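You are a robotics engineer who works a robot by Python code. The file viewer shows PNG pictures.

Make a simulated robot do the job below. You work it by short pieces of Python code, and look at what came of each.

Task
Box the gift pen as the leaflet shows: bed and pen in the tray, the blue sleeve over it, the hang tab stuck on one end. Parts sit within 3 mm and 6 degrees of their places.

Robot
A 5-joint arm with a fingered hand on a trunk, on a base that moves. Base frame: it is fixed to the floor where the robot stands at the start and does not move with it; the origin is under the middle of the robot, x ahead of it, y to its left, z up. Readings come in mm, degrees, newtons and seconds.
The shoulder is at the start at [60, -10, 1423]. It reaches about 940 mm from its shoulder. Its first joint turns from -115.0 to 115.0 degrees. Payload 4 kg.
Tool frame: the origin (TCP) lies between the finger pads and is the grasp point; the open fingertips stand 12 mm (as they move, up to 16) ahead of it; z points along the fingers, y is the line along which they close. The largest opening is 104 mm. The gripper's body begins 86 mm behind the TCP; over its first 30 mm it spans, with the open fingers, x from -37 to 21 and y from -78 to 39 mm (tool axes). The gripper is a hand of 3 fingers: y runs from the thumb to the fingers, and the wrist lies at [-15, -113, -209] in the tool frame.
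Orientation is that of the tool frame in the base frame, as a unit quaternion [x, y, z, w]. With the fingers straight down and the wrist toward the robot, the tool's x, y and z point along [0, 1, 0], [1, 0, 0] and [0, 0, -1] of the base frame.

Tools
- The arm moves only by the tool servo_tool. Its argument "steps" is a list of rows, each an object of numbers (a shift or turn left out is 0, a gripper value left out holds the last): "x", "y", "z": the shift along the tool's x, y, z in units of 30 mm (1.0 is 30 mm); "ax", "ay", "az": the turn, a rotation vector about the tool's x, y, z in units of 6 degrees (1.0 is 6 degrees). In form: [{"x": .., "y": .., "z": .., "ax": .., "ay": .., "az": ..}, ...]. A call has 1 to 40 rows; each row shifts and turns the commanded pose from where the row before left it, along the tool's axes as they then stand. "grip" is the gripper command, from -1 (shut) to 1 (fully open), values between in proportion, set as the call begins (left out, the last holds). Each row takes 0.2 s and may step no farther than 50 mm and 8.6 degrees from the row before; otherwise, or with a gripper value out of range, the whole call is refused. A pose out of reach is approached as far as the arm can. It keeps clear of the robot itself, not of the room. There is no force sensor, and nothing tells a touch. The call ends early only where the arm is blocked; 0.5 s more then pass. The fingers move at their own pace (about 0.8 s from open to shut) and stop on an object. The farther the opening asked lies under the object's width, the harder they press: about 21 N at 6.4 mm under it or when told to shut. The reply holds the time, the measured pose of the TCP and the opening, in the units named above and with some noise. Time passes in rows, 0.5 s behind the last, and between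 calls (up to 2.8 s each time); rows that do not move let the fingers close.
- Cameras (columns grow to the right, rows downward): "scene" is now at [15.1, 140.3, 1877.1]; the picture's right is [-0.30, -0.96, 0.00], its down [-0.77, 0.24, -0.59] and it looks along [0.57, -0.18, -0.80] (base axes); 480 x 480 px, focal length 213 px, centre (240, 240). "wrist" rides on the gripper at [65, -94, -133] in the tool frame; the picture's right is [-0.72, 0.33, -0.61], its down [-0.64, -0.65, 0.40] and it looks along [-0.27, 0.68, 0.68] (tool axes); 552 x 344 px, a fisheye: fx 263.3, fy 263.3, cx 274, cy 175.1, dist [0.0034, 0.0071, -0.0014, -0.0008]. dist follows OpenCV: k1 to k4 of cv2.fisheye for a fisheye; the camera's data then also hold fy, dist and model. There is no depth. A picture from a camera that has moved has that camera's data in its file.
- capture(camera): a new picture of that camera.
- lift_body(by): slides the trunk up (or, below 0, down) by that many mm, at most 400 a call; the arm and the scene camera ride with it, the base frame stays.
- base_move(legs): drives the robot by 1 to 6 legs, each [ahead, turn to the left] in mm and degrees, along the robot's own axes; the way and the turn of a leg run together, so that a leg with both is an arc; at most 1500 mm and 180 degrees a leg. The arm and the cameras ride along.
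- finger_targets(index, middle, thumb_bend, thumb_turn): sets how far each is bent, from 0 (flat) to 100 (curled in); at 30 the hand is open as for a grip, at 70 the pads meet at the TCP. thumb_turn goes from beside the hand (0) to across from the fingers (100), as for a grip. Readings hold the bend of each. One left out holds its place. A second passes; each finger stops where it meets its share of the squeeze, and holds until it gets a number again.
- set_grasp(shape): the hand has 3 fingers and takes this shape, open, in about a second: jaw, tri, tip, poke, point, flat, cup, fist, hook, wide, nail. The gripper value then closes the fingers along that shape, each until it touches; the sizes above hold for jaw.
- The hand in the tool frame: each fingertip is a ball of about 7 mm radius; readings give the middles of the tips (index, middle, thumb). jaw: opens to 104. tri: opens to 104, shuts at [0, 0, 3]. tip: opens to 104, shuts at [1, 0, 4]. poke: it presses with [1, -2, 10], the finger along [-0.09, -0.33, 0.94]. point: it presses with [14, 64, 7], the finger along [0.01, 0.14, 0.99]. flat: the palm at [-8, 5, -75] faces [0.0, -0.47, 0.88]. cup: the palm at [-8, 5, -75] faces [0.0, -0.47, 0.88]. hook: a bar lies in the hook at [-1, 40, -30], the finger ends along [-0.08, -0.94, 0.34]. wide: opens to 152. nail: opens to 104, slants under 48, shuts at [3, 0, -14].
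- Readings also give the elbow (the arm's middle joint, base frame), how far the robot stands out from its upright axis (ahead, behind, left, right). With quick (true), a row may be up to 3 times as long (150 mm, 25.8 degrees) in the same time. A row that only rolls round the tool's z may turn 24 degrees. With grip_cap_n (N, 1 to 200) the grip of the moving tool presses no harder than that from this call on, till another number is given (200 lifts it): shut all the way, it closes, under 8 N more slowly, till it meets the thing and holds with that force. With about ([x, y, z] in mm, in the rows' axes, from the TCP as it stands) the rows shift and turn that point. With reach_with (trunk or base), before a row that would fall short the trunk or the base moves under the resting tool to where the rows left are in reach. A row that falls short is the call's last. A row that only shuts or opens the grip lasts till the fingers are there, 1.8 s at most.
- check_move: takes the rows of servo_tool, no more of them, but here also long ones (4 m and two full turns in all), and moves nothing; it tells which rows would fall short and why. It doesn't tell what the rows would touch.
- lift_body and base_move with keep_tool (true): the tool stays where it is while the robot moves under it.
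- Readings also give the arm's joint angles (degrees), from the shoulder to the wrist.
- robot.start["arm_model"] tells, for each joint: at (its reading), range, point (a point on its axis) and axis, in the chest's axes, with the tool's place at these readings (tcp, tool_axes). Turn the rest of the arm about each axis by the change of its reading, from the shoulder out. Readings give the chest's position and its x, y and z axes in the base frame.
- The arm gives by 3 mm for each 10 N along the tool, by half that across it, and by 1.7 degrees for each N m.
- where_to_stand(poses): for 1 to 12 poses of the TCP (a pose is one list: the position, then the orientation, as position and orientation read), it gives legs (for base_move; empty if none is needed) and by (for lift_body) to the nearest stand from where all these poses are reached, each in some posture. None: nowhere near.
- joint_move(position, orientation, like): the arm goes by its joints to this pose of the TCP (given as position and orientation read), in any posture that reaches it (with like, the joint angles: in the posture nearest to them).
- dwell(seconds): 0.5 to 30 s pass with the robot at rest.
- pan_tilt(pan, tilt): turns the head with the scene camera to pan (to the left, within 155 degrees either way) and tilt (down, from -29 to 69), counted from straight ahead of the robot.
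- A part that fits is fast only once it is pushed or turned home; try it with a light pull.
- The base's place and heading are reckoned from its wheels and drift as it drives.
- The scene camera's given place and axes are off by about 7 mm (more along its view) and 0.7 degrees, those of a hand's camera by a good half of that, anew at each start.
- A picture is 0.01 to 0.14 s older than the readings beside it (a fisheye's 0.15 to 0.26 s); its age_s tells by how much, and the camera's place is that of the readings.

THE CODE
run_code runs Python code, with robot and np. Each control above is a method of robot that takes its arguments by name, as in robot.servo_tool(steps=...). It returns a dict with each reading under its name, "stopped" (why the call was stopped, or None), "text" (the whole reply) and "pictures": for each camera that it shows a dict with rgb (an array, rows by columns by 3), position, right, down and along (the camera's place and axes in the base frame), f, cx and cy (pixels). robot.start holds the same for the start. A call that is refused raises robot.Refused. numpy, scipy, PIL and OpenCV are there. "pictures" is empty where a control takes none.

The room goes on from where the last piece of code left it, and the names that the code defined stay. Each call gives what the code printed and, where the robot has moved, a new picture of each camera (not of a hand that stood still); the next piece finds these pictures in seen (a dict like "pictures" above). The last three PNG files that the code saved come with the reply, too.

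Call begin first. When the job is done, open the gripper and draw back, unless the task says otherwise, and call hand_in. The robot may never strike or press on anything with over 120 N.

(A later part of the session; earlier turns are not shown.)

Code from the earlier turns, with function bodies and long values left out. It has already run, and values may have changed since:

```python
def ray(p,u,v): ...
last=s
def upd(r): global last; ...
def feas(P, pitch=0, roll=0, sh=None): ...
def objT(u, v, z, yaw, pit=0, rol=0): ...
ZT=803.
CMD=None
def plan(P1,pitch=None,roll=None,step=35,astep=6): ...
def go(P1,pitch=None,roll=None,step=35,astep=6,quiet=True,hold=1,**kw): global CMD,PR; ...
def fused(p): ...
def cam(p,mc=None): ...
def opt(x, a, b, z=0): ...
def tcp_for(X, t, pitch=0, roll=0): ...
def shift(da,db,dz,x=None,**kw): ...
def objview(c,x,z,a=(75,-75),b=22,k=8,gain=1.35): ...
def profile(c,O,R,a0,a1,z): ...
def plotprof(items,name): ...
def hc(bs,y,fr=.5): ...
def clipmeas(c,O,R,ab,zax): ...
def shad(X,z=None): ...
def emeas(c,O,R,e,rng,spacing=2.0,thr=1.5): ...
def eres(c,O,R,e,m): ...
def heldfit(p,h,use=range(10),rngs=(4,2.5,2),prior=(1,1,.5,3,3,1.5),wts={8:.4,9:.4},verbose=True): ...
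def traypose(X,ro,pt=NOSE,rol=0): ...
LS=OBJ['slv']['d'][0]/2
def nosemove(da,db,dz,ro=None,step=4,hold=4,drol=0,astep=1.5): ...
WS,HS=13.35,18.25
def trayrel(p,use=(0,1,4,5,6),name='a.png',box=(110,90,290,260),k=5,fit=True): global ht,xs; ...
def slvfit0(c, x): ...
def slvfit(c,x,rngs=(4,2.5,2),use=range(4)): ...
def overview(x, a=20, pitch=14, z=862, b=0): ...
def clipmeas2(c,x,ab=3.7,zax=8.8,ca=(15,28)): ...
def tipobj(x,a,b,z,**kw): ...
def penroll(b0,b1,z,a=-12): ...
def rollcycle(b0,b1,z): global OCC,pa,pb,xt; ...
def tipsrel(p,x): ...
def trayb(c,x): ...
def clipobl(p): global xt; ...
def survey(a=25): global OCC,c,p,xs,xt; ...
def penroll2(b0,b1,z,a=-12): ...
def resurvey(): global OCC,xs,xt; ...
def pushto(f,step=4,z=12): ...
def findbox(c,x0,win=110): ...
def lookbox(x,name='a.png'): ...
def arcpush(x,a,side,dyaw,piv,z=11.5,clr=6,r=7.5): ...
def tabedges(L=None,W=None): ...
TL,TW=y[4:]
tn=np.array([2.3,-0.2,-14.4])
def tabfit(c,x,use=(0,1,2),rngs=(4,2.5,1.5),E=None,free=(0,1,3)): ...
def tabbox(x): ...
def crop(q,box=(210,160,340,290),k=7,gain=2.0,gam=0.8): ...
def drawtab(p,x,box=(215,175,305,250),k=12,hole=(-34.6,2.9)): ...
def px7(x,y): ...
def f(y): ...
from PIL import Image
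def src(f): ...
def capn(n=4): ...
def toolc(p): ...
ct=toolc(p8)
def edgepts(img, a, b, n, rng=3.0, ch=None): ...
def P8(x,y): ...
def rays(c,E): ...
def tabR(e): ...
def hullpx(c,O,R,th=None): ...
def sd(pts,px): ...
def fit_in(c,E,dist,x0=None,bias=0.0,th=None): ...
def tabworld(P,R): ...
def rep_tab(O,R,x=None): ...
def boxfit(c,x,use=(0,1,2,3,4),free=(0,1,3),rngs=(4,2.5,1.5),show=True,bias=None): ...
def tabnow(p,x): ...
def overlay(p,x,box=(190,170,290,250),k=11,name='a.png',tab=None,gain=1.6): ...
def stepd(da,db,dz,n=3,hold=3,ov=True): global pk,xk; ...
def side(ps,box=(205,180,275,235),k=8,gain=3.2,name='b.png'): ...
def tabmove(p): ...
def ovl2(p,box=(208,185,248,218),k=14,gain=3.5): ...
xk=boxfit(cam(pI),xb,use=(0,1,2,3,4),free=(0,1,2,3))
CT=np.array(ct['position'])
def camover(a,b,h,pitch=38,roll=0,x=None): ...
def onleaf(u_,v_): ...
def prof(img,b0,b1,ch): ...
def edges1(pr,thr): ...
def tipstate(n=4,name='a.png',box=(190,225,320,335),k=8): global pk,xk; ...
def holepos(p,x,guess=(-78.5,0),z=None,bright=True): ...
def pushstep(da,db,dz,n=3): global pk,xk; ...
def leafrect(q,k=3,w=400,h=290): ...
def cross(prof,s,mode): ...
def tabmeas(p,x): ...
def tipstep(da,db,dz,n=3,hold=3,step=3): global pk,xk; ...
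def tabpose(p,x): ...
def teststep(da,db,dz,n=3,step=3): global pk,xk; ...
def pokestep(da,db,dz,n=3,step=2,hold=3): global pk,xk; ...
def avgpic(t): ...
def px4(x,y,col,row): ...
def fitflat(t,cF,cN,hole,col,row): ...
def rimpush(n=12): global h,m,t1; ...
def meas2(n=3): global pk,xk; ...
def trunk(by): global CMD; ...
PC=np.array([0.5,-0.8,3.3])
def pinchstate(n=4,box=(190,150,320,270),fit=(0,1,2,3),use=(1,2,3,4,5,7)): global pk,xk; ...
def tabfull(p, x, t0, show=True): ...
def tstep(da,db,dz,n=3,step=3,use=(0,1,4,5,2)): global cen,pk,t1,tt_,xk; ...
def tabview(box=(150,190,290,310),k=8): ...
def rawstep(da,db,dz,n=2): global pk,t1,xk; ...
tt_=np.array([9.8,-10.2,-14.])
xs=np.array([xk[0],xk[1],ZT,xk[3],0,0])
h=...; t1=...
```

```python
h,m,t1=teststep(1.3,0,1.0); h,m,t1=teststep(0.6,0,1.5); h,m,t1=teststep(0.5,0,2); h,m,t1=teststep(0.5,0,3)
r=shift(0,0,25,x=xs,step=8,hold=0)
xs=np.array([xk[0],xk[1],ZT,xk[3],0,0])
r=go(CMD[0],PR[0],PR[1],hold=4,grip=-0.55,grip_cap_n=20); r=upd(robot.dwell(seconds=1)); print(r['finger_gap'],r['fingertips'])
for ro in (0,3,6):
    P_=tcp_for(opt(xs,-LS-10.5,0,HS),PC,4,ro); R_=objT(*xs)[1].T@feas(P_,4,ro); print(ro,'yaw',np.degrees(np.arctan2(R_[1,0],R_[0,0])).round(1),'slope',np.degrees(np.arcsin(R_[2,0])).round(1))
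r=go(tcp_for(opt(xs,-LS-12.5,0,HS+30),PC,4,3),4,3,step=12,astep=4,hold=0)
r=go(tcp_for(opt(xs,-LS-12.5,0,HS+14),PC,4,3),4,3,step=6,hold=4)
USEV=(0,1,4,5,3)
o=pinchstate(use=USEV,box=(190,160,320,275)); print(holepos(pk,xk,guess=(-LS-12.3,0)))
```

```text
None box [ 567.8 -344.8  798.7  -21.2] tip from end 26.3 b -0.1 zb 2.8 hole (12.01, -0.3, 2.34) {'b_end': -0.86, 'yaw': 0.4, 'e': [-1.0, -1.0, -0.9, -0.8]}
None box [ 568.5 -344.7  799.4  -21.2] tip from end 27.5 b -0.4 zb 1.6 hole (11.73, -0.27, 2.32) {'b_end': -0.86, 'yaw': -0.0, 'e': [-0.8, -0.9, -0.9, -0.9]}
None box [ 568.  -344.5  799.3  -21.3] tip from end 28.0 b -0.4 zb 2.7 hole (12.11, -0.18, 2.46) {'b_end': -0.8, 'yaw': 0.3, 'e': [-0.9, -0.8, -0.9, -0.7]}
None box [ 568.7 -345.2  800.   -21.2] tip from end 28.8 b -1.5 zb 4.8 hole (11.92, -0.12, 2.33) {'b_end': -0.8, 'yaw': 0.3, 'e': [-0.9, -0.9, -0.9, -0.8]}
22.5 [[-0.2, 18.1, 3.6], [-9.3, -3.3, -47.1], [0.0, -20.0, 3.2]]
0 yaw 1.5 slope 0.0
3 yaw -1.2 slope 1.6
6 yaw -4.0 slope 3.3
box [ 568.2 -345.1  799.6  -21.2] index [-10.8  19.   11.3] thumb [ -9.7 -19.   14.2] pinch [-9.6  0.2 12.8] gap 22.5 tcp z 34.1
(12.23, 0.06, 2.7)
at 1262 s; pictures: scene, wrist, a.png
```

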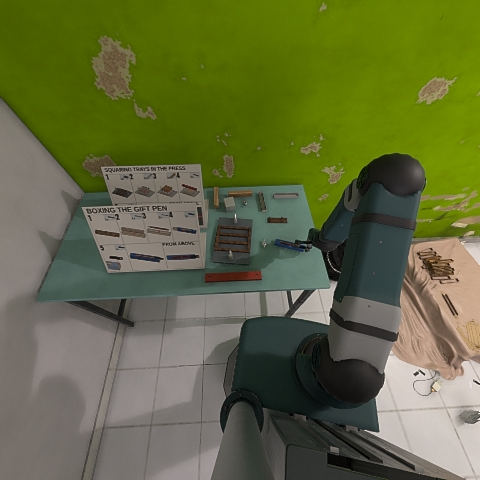

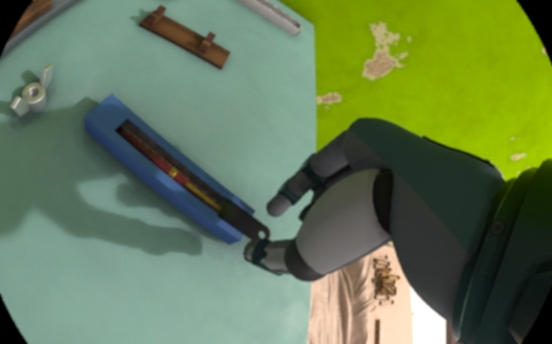

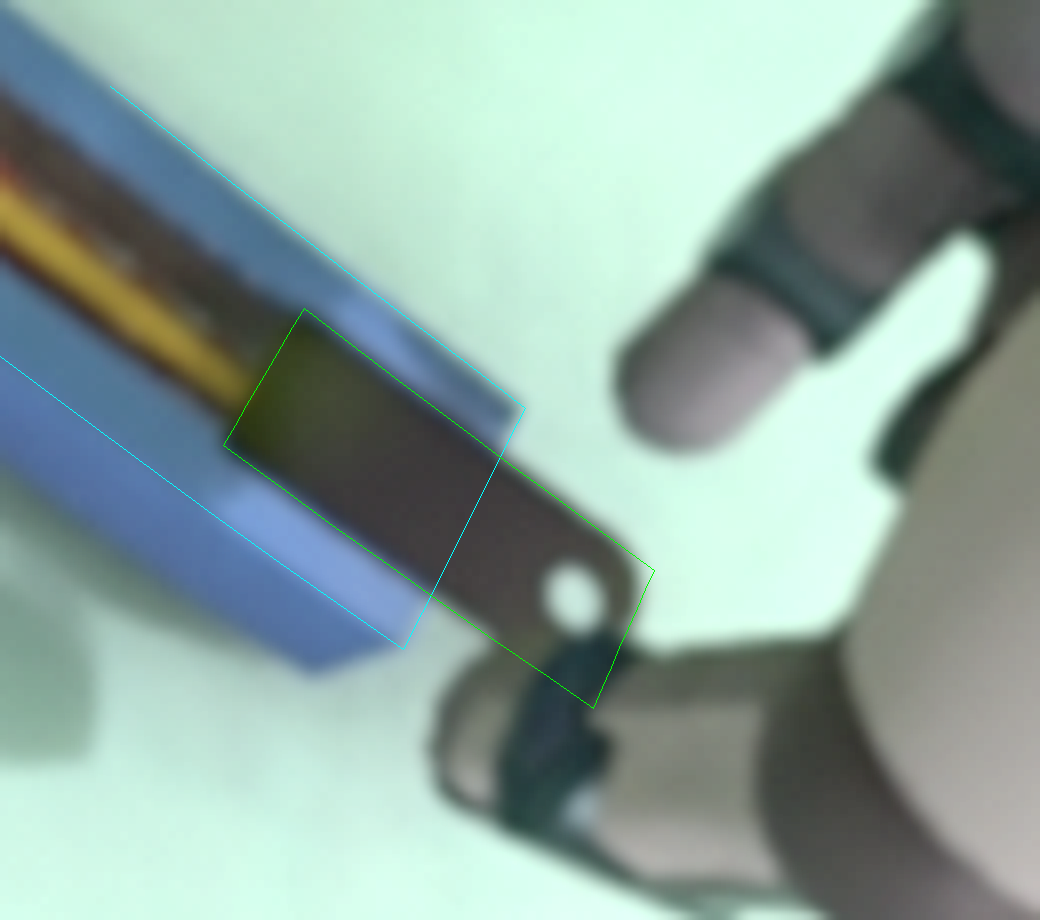

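```python
r=shift(-1.2,0,-7,x=xs,step=3,hold=3); o=pinchstate(use=USEV,box=(190,160,320,275))
r=shift(0,float(np.clip(-(o[0][1]+o[1][1])/2,-1,1)),float(np.clip(0.6-o[1][2],-8,0)),x=xs,step=2,hold=3); o=pinchstate(use=USEV,box=(190,160,320,275)); seq=[pk]
for g in (-0.65,-0.72):
    r=go(CMD[0],PR[0],PR[1],hold=8,grip=g,grip_cap_n=2); r=upd(robot.dwell(seconds=1.0)); print(r['fingertips']); o=pinchstate(use=USEV,box=(190,160,320,275)); seq.append(pk)
side(seq,box=(205,170,300,255),k=6,gain=1.8,name='b.png')
```

```text
box [ 568.5 -345.3  799.2  -21.1] index [-11.7  20.3   4.7] thumb [-10.5 -17.6   7.6] pinch [-10.5   1.5   6.2] gap 22.5 tcp z 27.1
box [ 568.3 -345.1  799.1  -21.1] index [-11.9  19.1  -2.5] thumb [-10.7 -18.9   0.5] pinch [-10.7   0.3  -0.9] gap 22.5 tcp z 19.8
[[1.5, 14.9, 3.2], [-8.5, -3.6, -51.4], [-0.1, -14.8, 3.1]]
box [ 568.3 -345.2  799.3  -21.2] index [-10.  16.  -2.] thumb [-10.9 -13.6   0. ] pinch [-10.6   0.3  -1.1] gap 21.3 tcp z 19.9
[[1.1, 12.9, 2.8], [-9.5, -3.2, -49.6], [-0.8, -12.9, 2.8]]
box [ 568.5 -345.1  799.1  -21.2] index [-10.5  13.9  -1.2] thumb [-11.8 -11.9   0.5] pinch [-10.8   0.2  -0.8] gap 14.7 tcp z 19.9
at 1271 s; pictures: scene, wrist, a.png, b.png
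```

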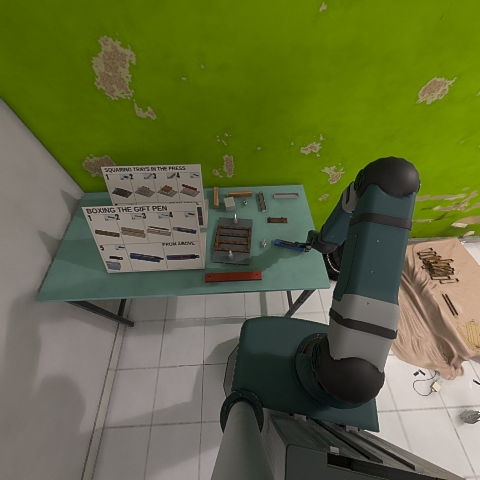

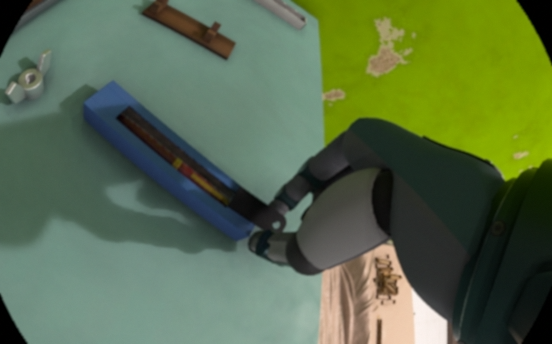

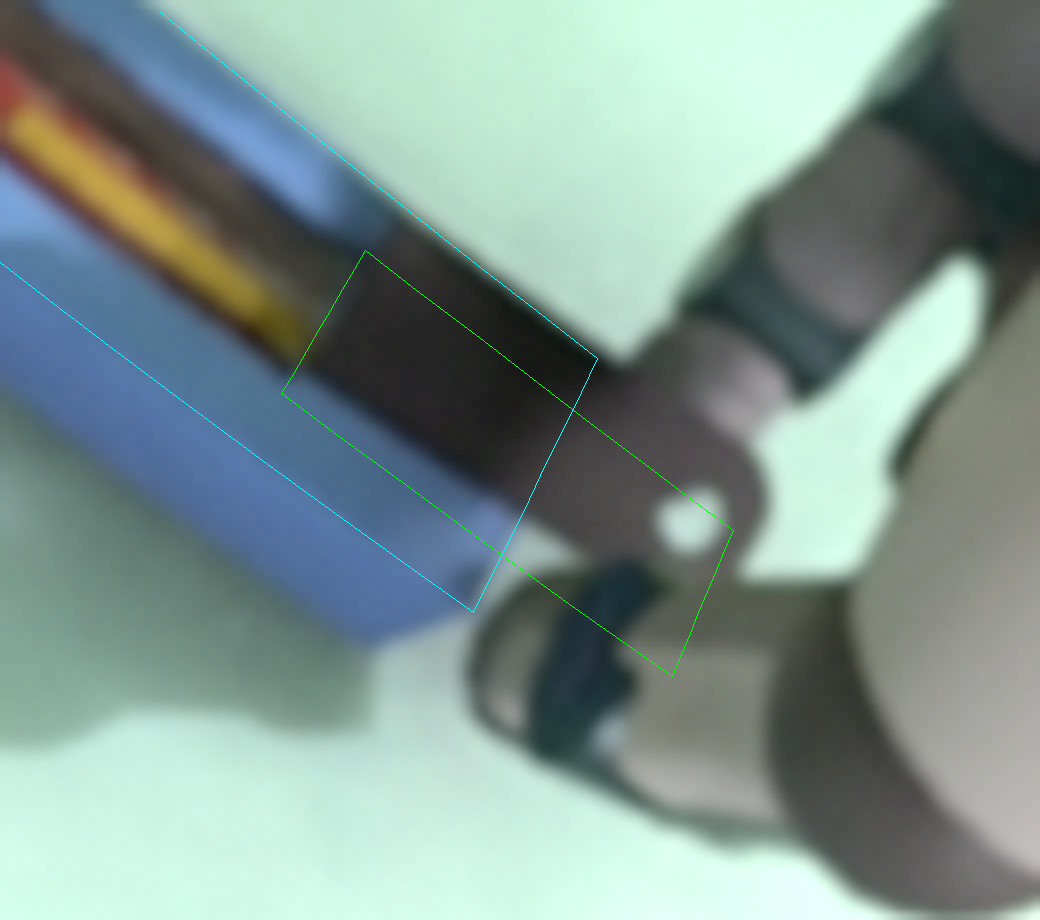

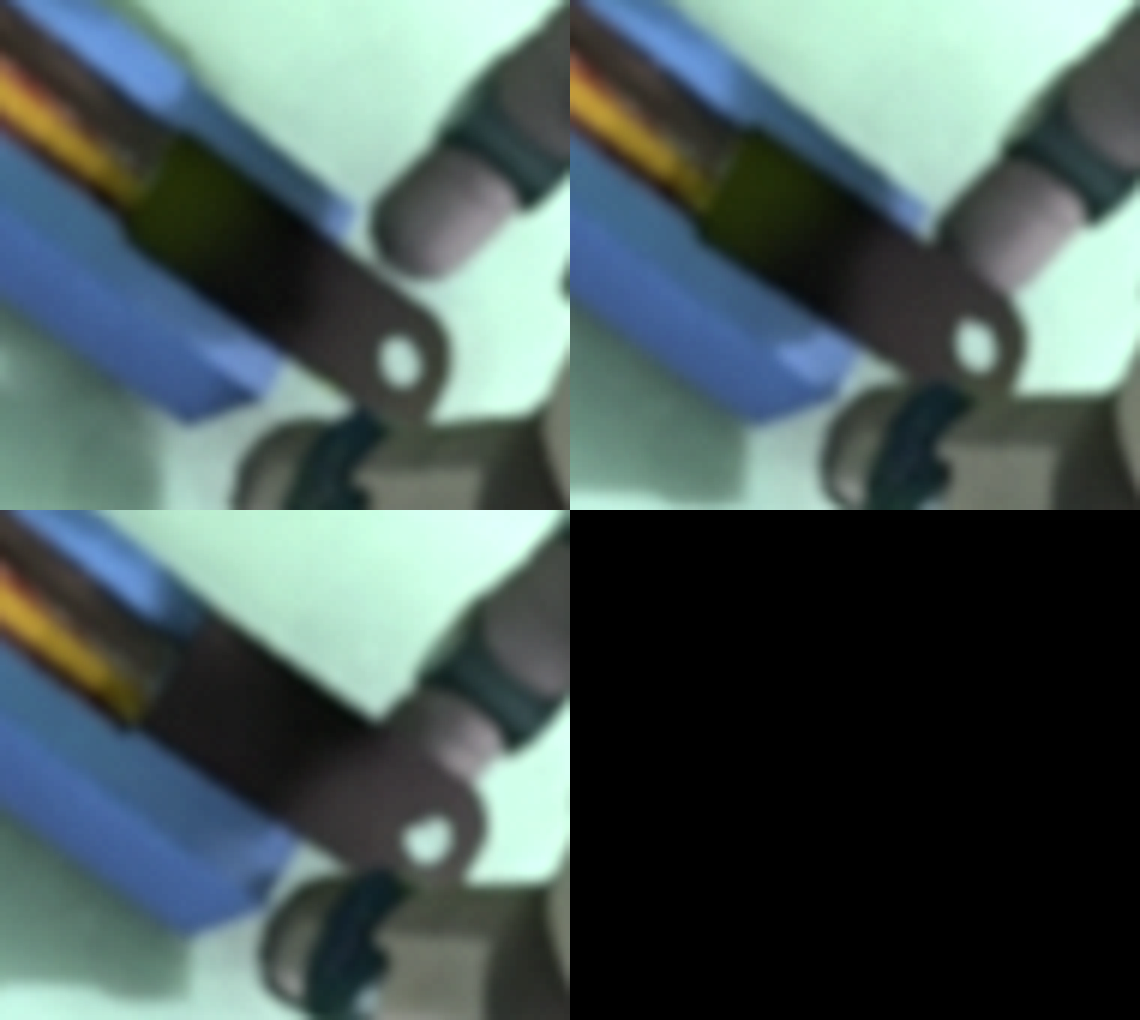

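```python
seq=[pk]
for g in (-0.79,):
    r=go(CMD[0],PR[0],PR[1],hold=8,grip=g,grip_cap_n=2); r=upd(robot.dwell(seconds=1.0)); print(r['fingertips']); o=pinchstate(use=USEV,box=(190,160,320,275)); seq.append(pk)
side(seq,box=(205,170,300,255),k=6,gain=2.2,name='b.png')
```

```text
[[0.2, 12.4, 4.3], [-9.5, -4.3, -48.3], [0.5, -12.9, 3.3]]
box [ 568.3 -345.2  799.4  -21.1] index [-11.2  13.4  -3. ] thumb [-10.2 -11.8  -0.3] pinch [-10.6   0.3  -1.1] gap 10.1 tcp z 19.9
at 1275 s; pictures: scene, wrist, a.png, b.png
```

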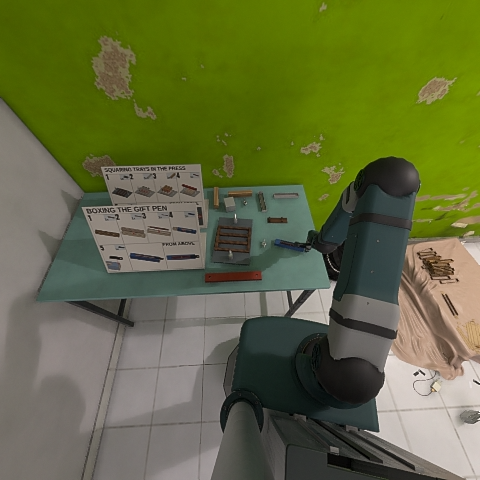

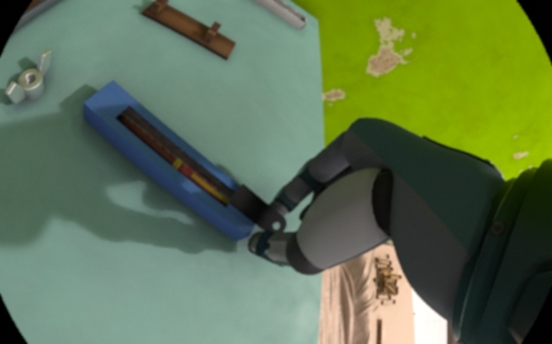

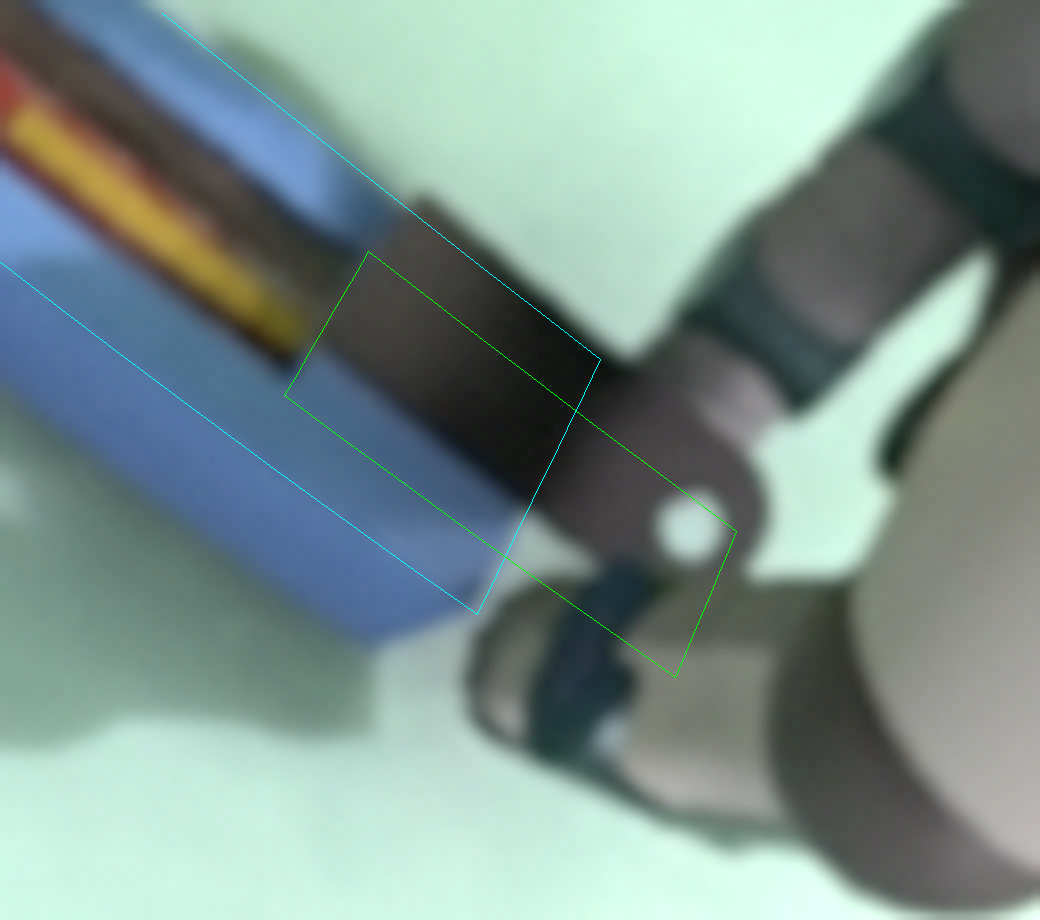

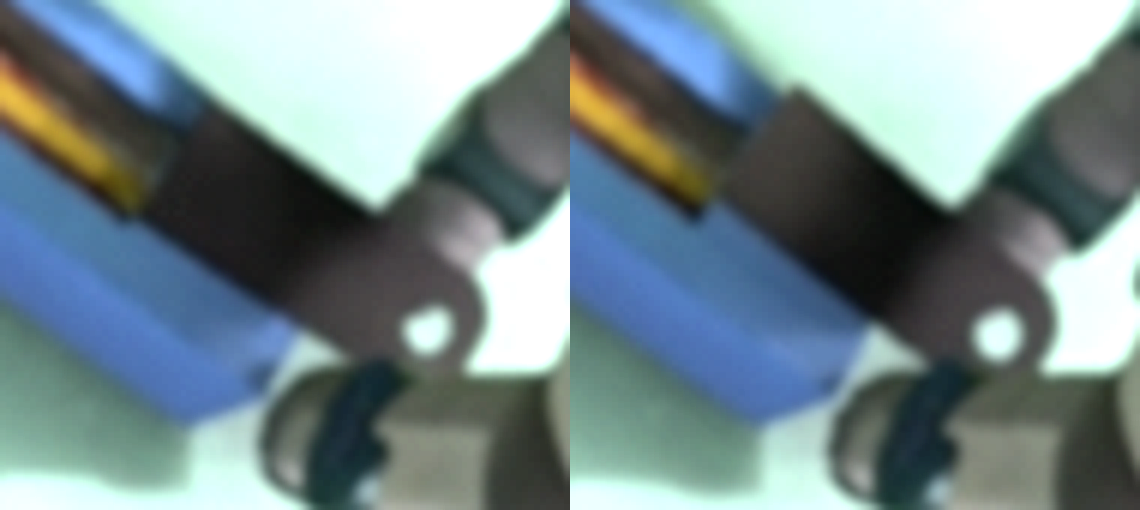

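```python
seq=[]
for g in (-0.86,):
    r=go(CMD[0],PR[0],PR[1],hold=1,grip=g,grip_cap_n=2); seq.append(capn(1)); print(r['fingertips'])
    for j in range(3):
        r=upd(robot.dwell(seconds=0.6)); print(r['finger_gap'],r['fingertips']); seq.append(capn(1))
side(seq,box=(205,170,300,255),k=6,gain=2.2,name='b.png')
```

```text
[[1.1, 7.1, 4.0], [-8.8, -2.8, -49.5], [-0.6, -10.6, 3.4]]
7.6 [[0.7, 8.7, 3.9], [-9.4, -3.5, -49.0], [1.2, -10.9, 1.9]]
8.8 [[0.6, 10.5, 4.0], [-9.8, -2.3, -47.1], [1.2, -10.9, 1.9]]
8.8 [[0.6, 10.5, 4.0], [-9.8, -2.3, -47.1], [1.2, -10.9, 1.9]]
at 1281 s; pictures: scene, wrist, b.png
```

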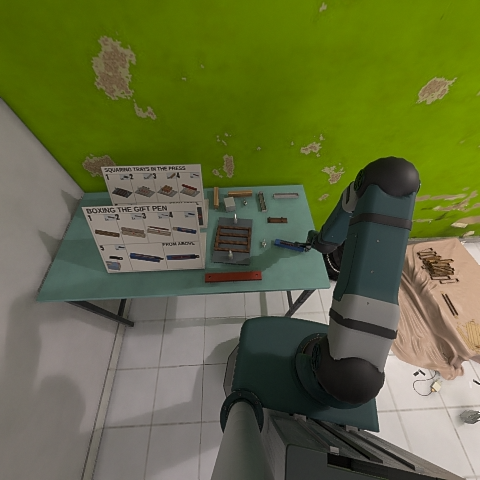

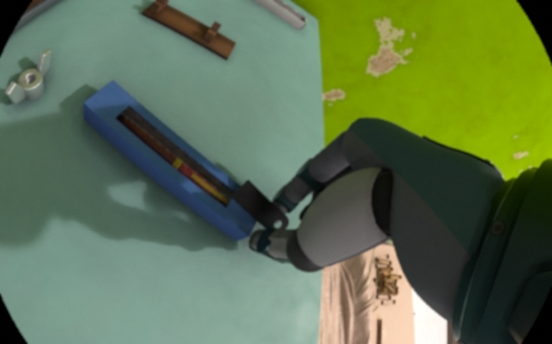

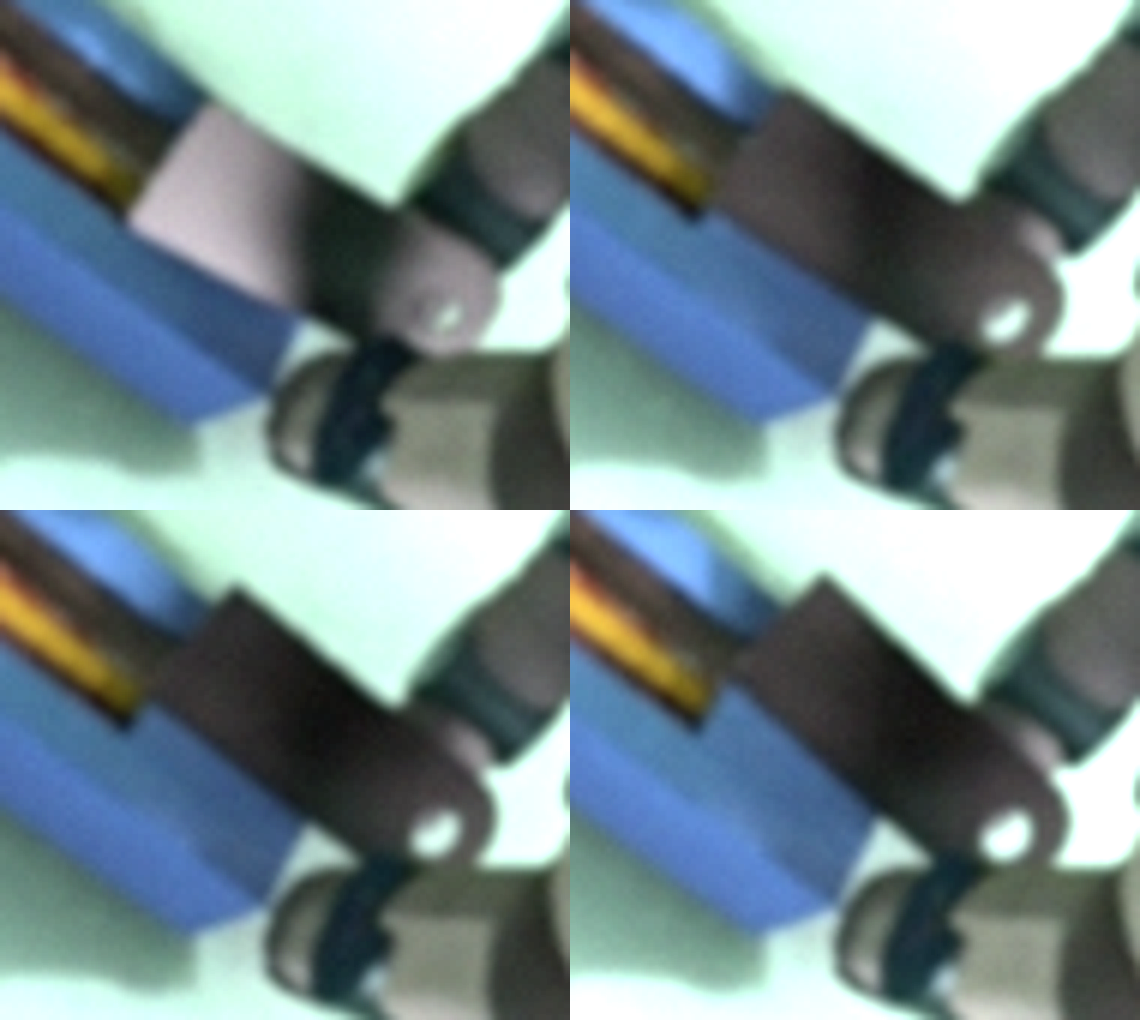

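```python
seq=[]
r=go(CMD[0],PR[0],PR[1],hold=1,grip=-1,grip_cap_n=2); seq.append(capn(1)); print(r['fingertips'])
for j in range(3):
    r=upd(robot.dwell(seconds=0.7)); print(r['finger_gap'],r['bend'],r['fingertips']); seq.append(capn(3 if j==2 else 1))
side(seq,box=(205,170,300,255),k=6,gain=2.2,name='b.png')
```

```text
[[0.7, 6.2, 4.4], [-9.8, -3.4, -48.1], [-0.2, -6.2, 2.7]]
0.1 [70.0, 95.0, 70.0, 100.0] [[0.7, 6.2, 4.4], [-9.0, -3.2, -51.7], [-0.4, -5.1, 2.9]]
0.1 [70.0, 95.0, 70.0, 100.0] [[0.7, 6.2, 4.4], [-9.0, -3.2, -51.7], [-0.4, -5.1, 2.9]]
0.1 [70.0, 95.0, 70.0, 100.0] [[0.7, 6.2, 4.4], [-9.0, -3.2, -51.7], [-0.4, -5.1, 2.9]]
at 1287 s; pictures: scene, wrist, b.png
```

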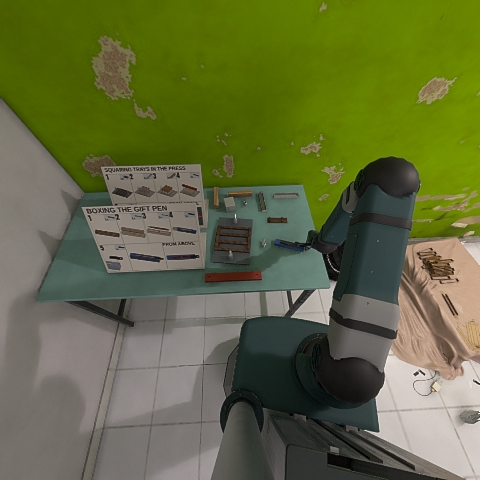

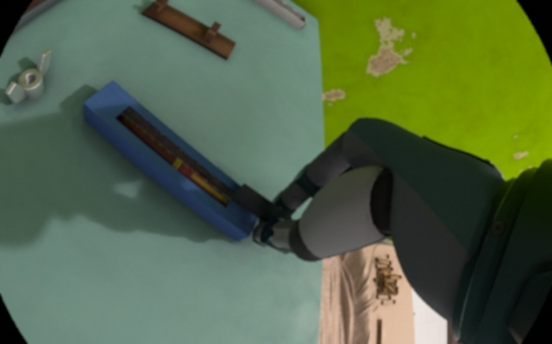

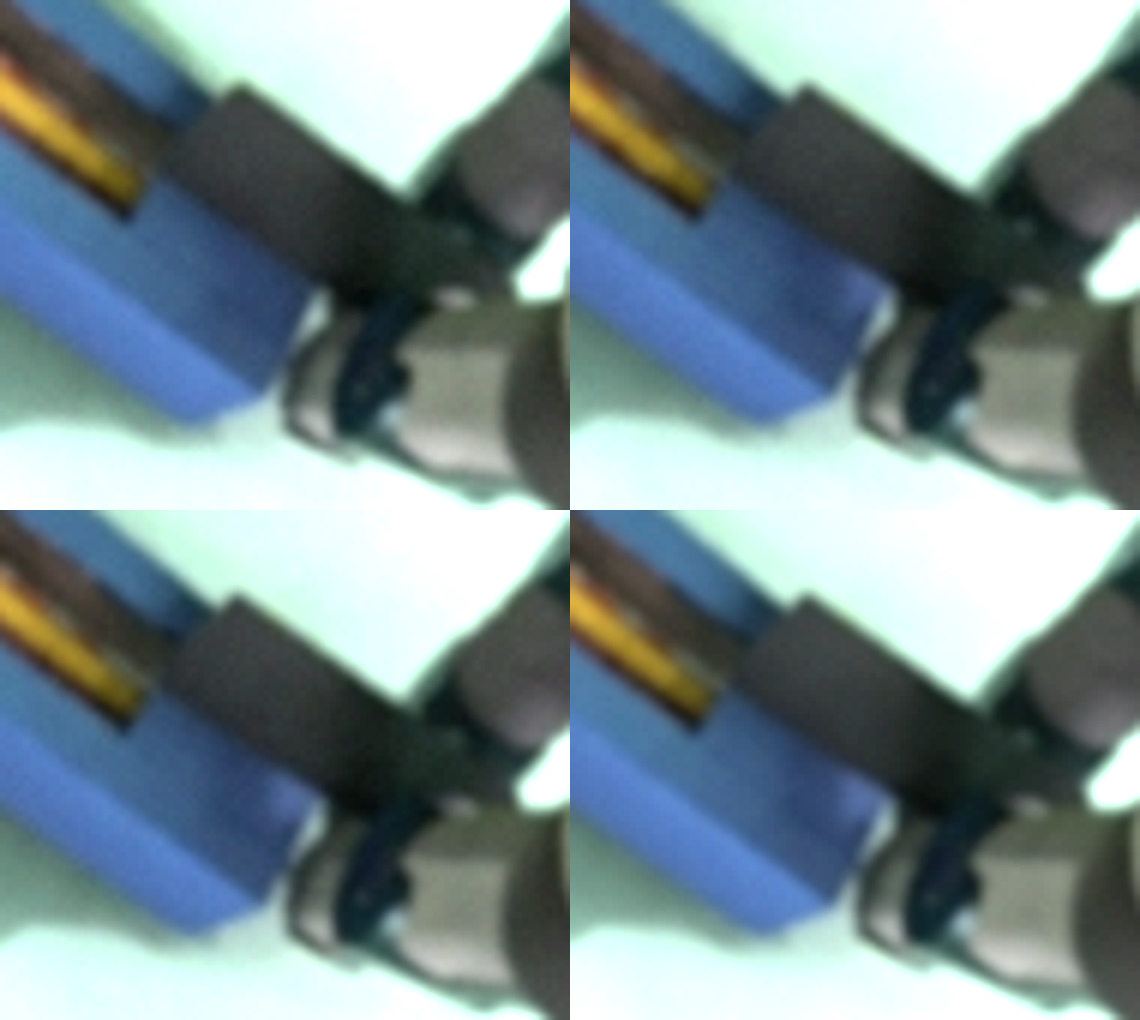

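```python
pS=capn(4); xS=boxfit(cam(pS),xk,use=USEV,free=(0,1,2,3))
r=shift(0,0,10,x=xs,step=2,hold=1)
r=shift(-12,14,6,x=xs,step=5,hold=4); print(r['fingertips'])
pT=capn(5)
Image.fromarray(np.hstack([crop(pS,box=(220,170,300,250),k=7,gain=2.0),crop(pT,box=(220,170,300,250),k=7,gain=1.6)])).save('b.png')
```

```text
box [ 568.47 -345.13  799.04  -21.2     0.      0.  ] {0: (110, 0.14), 1: (103, -0.14), 3: (4, 0.0), 4: (20, 0.05), 5: (55, 0.38), 6: (1, 0.73), 8: (4, 0.05)}
[[0.7, 6.2, 4.4], [-9.0, -3.2, -51.7], [-0.4, -5.1, 2.9]]
at 1290 s; pictures: scene, wrist, b.png
```

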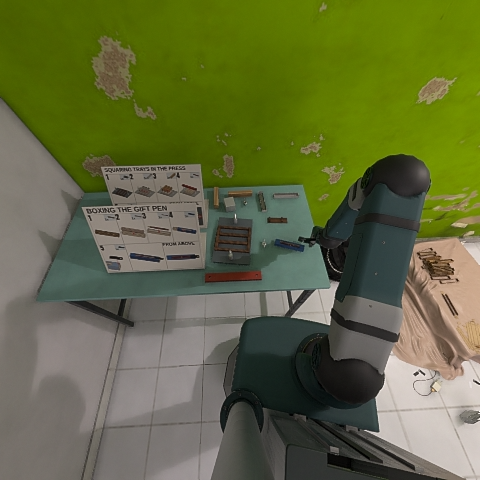

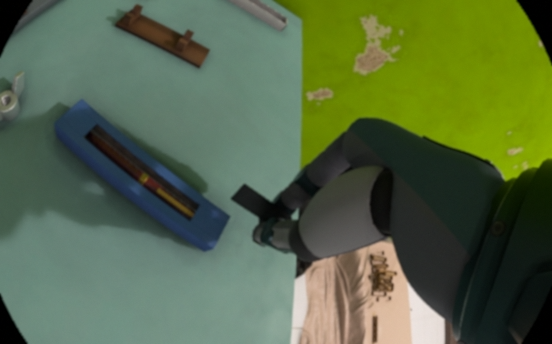

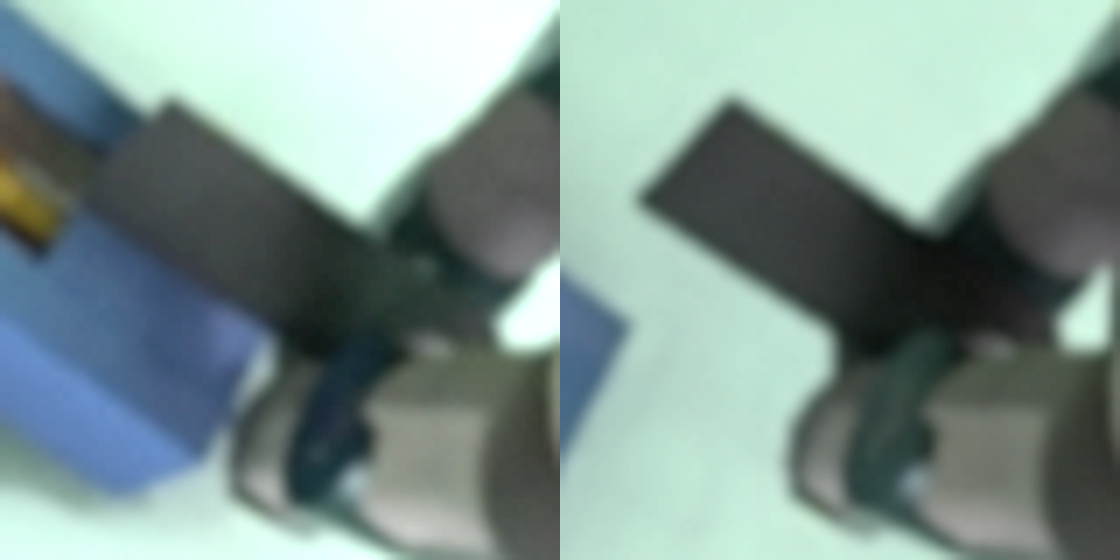

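```python
def Q7(x,y): return (220+(x-560)/7-0.5,170+y/7-0.5)
im=pT['rgbf']
eU=edgepts(im,Q7(752,108),Q7(895,212),16,rng=2.5); eL=edgepts(im,Q7(655,215),Q7(805,313),16,rng=2.5); eE=edgepts(im,Q7(718,108),Q7(648,187),12,rng=2.5)
ET=np.vstack([eU,eL,eE]); C_=np.array(ct['position'])
PS_,RS_=fused(pS)
for dist in (152,156,160,164,168):
    x_,r_=fit_in(ct,ET,dist,x0=np.r_[C_+ray(ct,*Q7(683,147))*dist,0,-5,10]); O_=x_[:3]; R_=tabR(x_[3:])
    lo=O_+R_@[0,TW/2,0]; t=(lo[0]-0.3)/R_[0,0]
    print(dist,x_.round(1),round(r_,2),'lower edge at pinch',(lo-t*R_[:,0]).round(1),round(t,1),rep_tab(PS_+RS_@O_,RS_@R_,x=xS))
```

```text
152 [ 37.4  -5.8 -13.6  -2.5  -6.3  10.3] 1.1 lower edge at pinch [  0.3  -5.5 -10.1] 36.5 {'overlap': 25.1, 'b': -4.4, 'z': 10.1, 'yaw': 1.3, 'slope': -4.4, 'tilt': 76.1}
156 [ 36.5  -3.4 -10.5  -2.8  -5.8  12.2] 1.06 lower edge at pinch [ 0.3 -3.2 -6.6] 35.6 {'overlap': 24.4, 'b': -2.6, 'z': 6.9, 'yaw': 1.6, 'slope': -3.9, 'tilt': 74.1}
160 [35.7 -1.  -7.4 -3.2 -5.3 14.2] 1.01 lower edge at pinch [ 0.3 -0.9 -3.2] 34.8 {'overlap': 23.6, 'b': -0.7, 'z': 3.7, 'yaw': 2.0, 'slope': -3.3, 'tilt': 72.1}
164 [34.9  1.3 -4.2 -3.7 -4.6 16.3] 0.96 lower edge at pinch [0.3 1.4 0.3] 34.0 {'overlap': 22.9, 'b': 1.2, 'z': 0.5, 'yaw': 2.4, 'slope': -2.6, 'tilt': 70.0}
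168 [34.   3.7 -1.1 -4.2 -3.9 18.6] 0.9 lower edge at pinch [0.3 3.7 3.9] 33.2 {'overlap': 22.1, 'b': 3.0, 'z': -2.7, 'yaw': 2.9, 'slope': -1.9, 'tilt': 67.7}
at 1290 s; pictures: none, as the robot has not moved
```

```python
xh,_=fit_in(ct,ET,164.5,x0=np.r_[C_+ray(ct,*Q7(683,147))*164.5,0,-5,10]); HO=xh[:3]; HR=tabR(xh[3:]); FOOT=HO+HR@[0,TW/2,0]; print(xh.round(1))
xs=np.array([xS[0],xS[1],ZT,xS[3],0,0]); Ob,Rb=objT(*xs)
for p_ in (-25,-30,-34):
  for ro in (0,4,8):
    P_=tcp_for(opt(xs,-LS+23,0,HS),FOOT,p_,ro); R_=feas(P_,p_,ro)
    tips=[(Rb.T@(P_+R_@np.array(t)-Ob)*[1,-1,1]+[LS,0,0]).round(1) for t in ([0.7,6.2,4.4],[-0.4,-5.1,2.9],[-0.4,-10,2.9],CT)]
    print(p_,ro,rep_tab(*tabworld(P_,R_)),tips)
rows=plan(tcp_for(opt(xs,-LS+23,0,HS+12),FOOT,-31,4),-31,4,10,4)
print(robot.check_move(steps=rows)['text'][:600])
```

```text
[34.8  1.6 -3.9 -3.7 -4.5 16.6]
-25 0 {'overlap': 23.0, 'b': -0.0, 'z': 0.0, 'yaw': 2.9, 'slope': -5.7, 'tilt': 98.4} [array([-10.2,   7.4,  20.2]), array([-11.5,  -3.5,  16.8]), array([-11.7,  -7.9,  14.8]), array([  54.5, -144.3,  100.9])]
-25 4 {'overlap': 23.0, 'b': -0.0, 'z': -0.0, 'yaw': 0.8, 'slope': -2.2, 'tilt': 98.5} [array([-10.5,   6.1,  18.2]), array([-11.2,  -4.8,  14.7]), array([-11. ,  -9.2,  12.7]), array([  54.9, -143. ,  103. ])]
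-25 8 {'overlap': 23.0, 'b': 0.0, 'z': -0.0, 'yaw': -1.4, 'slope': 1.4, 'tilt': 98.4} [array([-10.6,   4.8,  16.1]), array([-10.7,  -6.1,  12.6]), array([-10.3, -10.5,  10.6]), array([  54.9, -141.7,  105.1])]
-30 0 {'overlap': 23.0, 'b': -0.0, 'z': 0.0, 'yaw': 2.4, 'slope': -5.8, 'tilt': 103.4} [array([-10.2,   7.2,  20.8]), array([-11.5,  -3.4,  16.5]), array([-11.6,  -7.6,  14. ]), array([  54.4, -151. ,   88. ])]
-30 4 {'overlap': 23.0, 'b': 0.0, 'z': 0.0, 'yaw': 0.6, 'slope': -2.1, 'tilt': 103.5} [array([-10.5,   6.1,  18.7]), array([-11.2,  -4.5,  14.2]), array([-11. ,  -8.7,  11.8]), array([  54.7, -149.8,   90.3])]
-30 8 {'overlap': 23.0, 'b': -0.0, 'z': -0.0, 'yaw': -1.3, 'slope': 1.6, 'tilt': 103.4} [array([-10.6,   5. ,  16.5]), array([-10.7,  -5.6,  12.1]), array([-10.3,  -9.8,   9.7]), array([  54.8, -148.7,   92.5])]
-34 0 {'overlap': 23.0, 'b': -0.0, 'z': -0.0, 'yaw': 2.0, 'slope': -5.9, 'tilt': 107.4} [array([-10.2,   7. ,  21.2]), array([-11.5,  -3.2,  16.2]), array([-11.6,  -7.3,  13.4]), array([  54.3, -155.5,   77.4])]
-34 4 {'overlap': 23.0, 'b': -0.0, 'z': 0.0, 'yaw': 0.4, 'slope': -2.1, 'tilt': 107.5} [array([-10.5,   6. ,  19. ]), array([-11.2,  -4.2,  13.9]), array([-11. ,  -8.2,  11.2]), array([  54.6, -154.5,   79.7])]
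-34 8 {'overlap': 23.0, 'b': -0.0, 'z': 0.0, 'yaw': -1.1, 'slope': 1.7, 'tilt': 107.4} [array([-10.6,   5.1,  16.8]), array([-10.7,  -5.1,  11.7]), array([-10.2,  -9.2,   9. ]), array([  54.7, -153.6,   82. ])]
every row is in reach
fingertips at the last pose, as now bent (base frame): [[683.0, -88.0, 829.0], [649.0, -106.0, 871.0], [673.0, -90.0, 824.0]]
at 1290 s; pictures: scene, wrist
```

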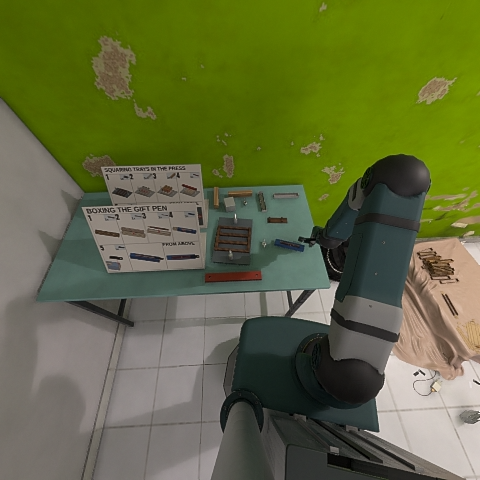

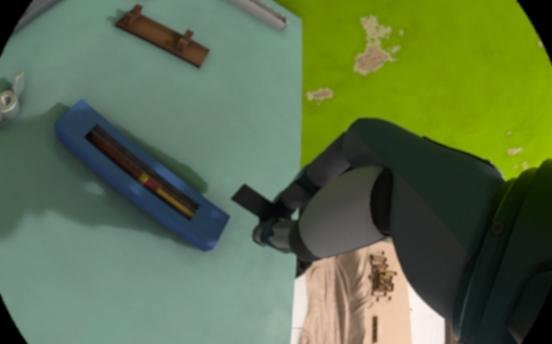

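```python
r=go(tcp_for(opt(xs,-LS+18,2,HS+16),FOOT,-31,4),-31,4,step=8,astep=3,hold=0)
r=go(tcp_for(opt(xs,-LS+20.5,2,HS+9),FOOT,-31,4),-31,4,step=4,hold=4)
def holdstep(da,db,dz,n=3,box=(200,160,310,260),use=(0,1,3,4,5),step=2):
    global pk,xk,tn
    r=shift(da,db,dz,x=xs,hold=3,step=step); pk=capn(n); xk=boxfit(cam(pk),xk,use=use,free=(0,1,2,3),show=False)
    tn=tabnow(pk,xk); Pf,Rf=fused(pk); Ob,Rb=objT(*xk)
    print(r['stopped'],'box',xk[:4].round(1),tn,'thumb',(Rb.T@(Pf+Rf@np.array(last['fingertips'][2])-Ob)*[1,-1,1]+[LS,0,0]).round(1))
    overlay(pk,xk,box=box,k=9,gain=1.9)
holdstep(0,0,0)
```

```text
None box [ 570.2 -345.2  799.   -21.6] {'overlap': 22.0, 'b': 1.6, 'z': 8.6, 'yaw': 0.5, 'slope': -1.7, 'tilt': 104.3} thumb [-10.9  -2.4  23.4]
at 1295 s; pictures: scene, wrist, a.png
```

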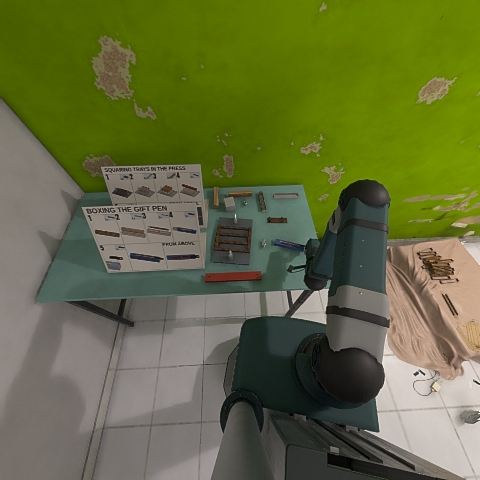

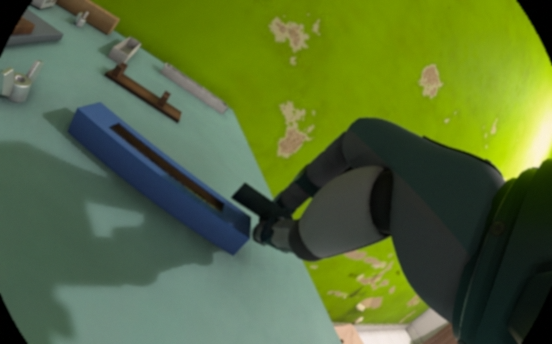

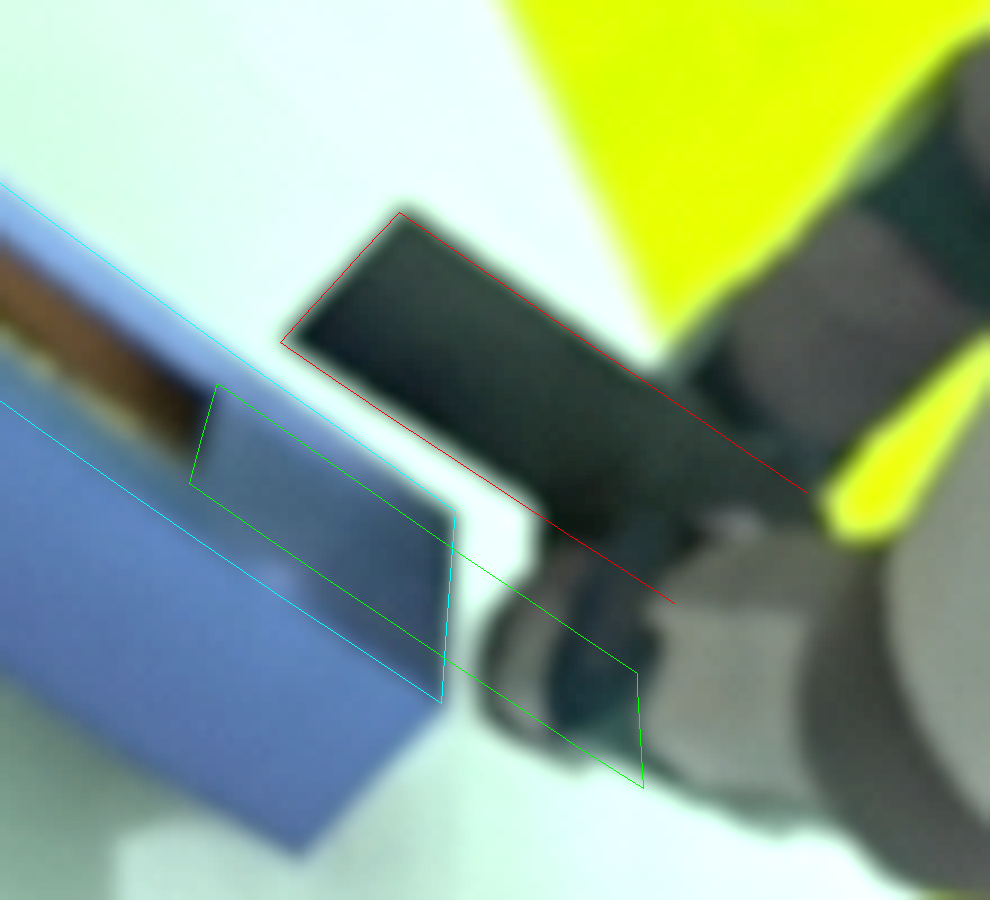

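```python
holdstep(0.3,0.5,-5); 
holdstep(0,0,float(-(tn['z']-1.2))); 
holdstep(0,0,float(np.clip(-(tn['z']-0.1),-1.5,0)))
```

```text
None box [ 569.1 -345.5  799.5  -21.5] {'overlap': 23.0, 'b': 2.8, 'z': 2.7, 'yaw': 0.7, 'slope': -2.1, 'tilt': 104.5} thumb [-10.   -1.1  17.8]
None box [ 569.3 -345.4  799.2  -21.4] {'overlap': 23.0, 'b': 2.8, 'z': 1.7, 'yaw': 0.6, 'slope': -2.1, 'tilt': 104.5} thumb [-10.   -1.1  16.8]
None box [ 569.1 -345.2  799.3  -21.4] {'overlap': 23.1, 'b': 2.8, 'z': 0.1, 'yaw': 0.7, 'slope': -2.1, 'tilt': 104.5} thumb [-9.9 -1.1 15.2]
at 1298 s; pictures: scene, wrist, a.png
```

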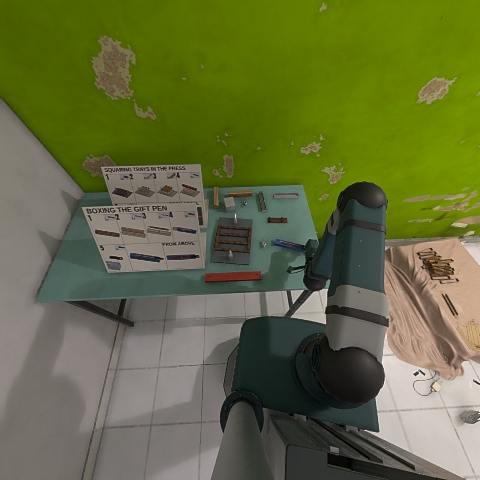

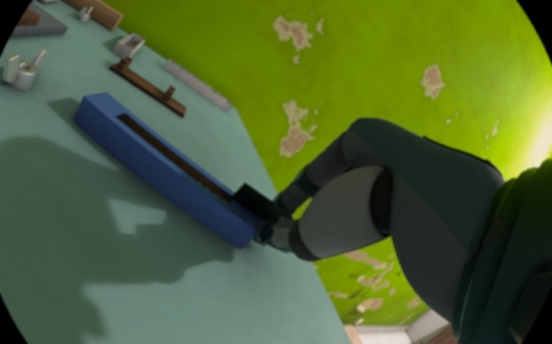

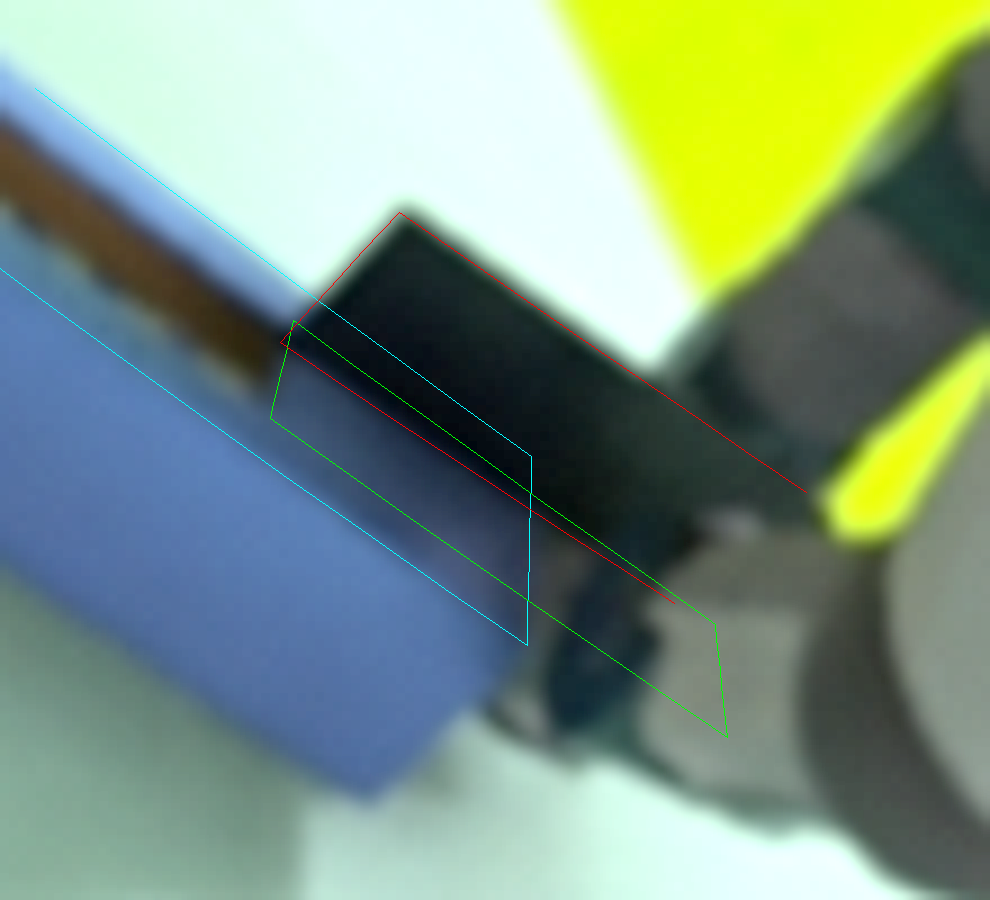

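```python
holdstep(0.5,5.3,2.0)
holdstep(float(np.clip(23.7-tn['overlap'],-1,0.8)),float(np.clip(8.0-tn['b'],-1.5,1.5)),float(-(tn['z']-0.6)))
holdstep(0,0,float(np.clip(-(tn['z']+0.4),-1.5,0)))
```

```text
None box [ 569.6 -345.   799.4  -21.6] {'overlap': 23.1, 'b': 7.6, 'z': 1.8, 'yaw': 0.8, 'slope': -2.1, 'tilt': 104.5} thumb [-9.9  3.8 16.8]
None box [ 570.  -344.8  798.7  -21.6] {'overlap': 23.5, 'b': 7.6, 'z': 0.9, 'yaw': 1.0, 'slope': -2.0, 'tilt': 104.4} thumb [-9.5  3.8 16. ]
None box [ 570.1 -344.8  798.9  -21.4] {'overlap': 23.4, 'b': 6.8, 'z': -0.2, 'yaw': 0.7, 'slope': -2.1, 'tilt': 104.4} thumb [-10.1   2.3  14. ]
at 1302 s; pictures: scene, wrist, a.png
```

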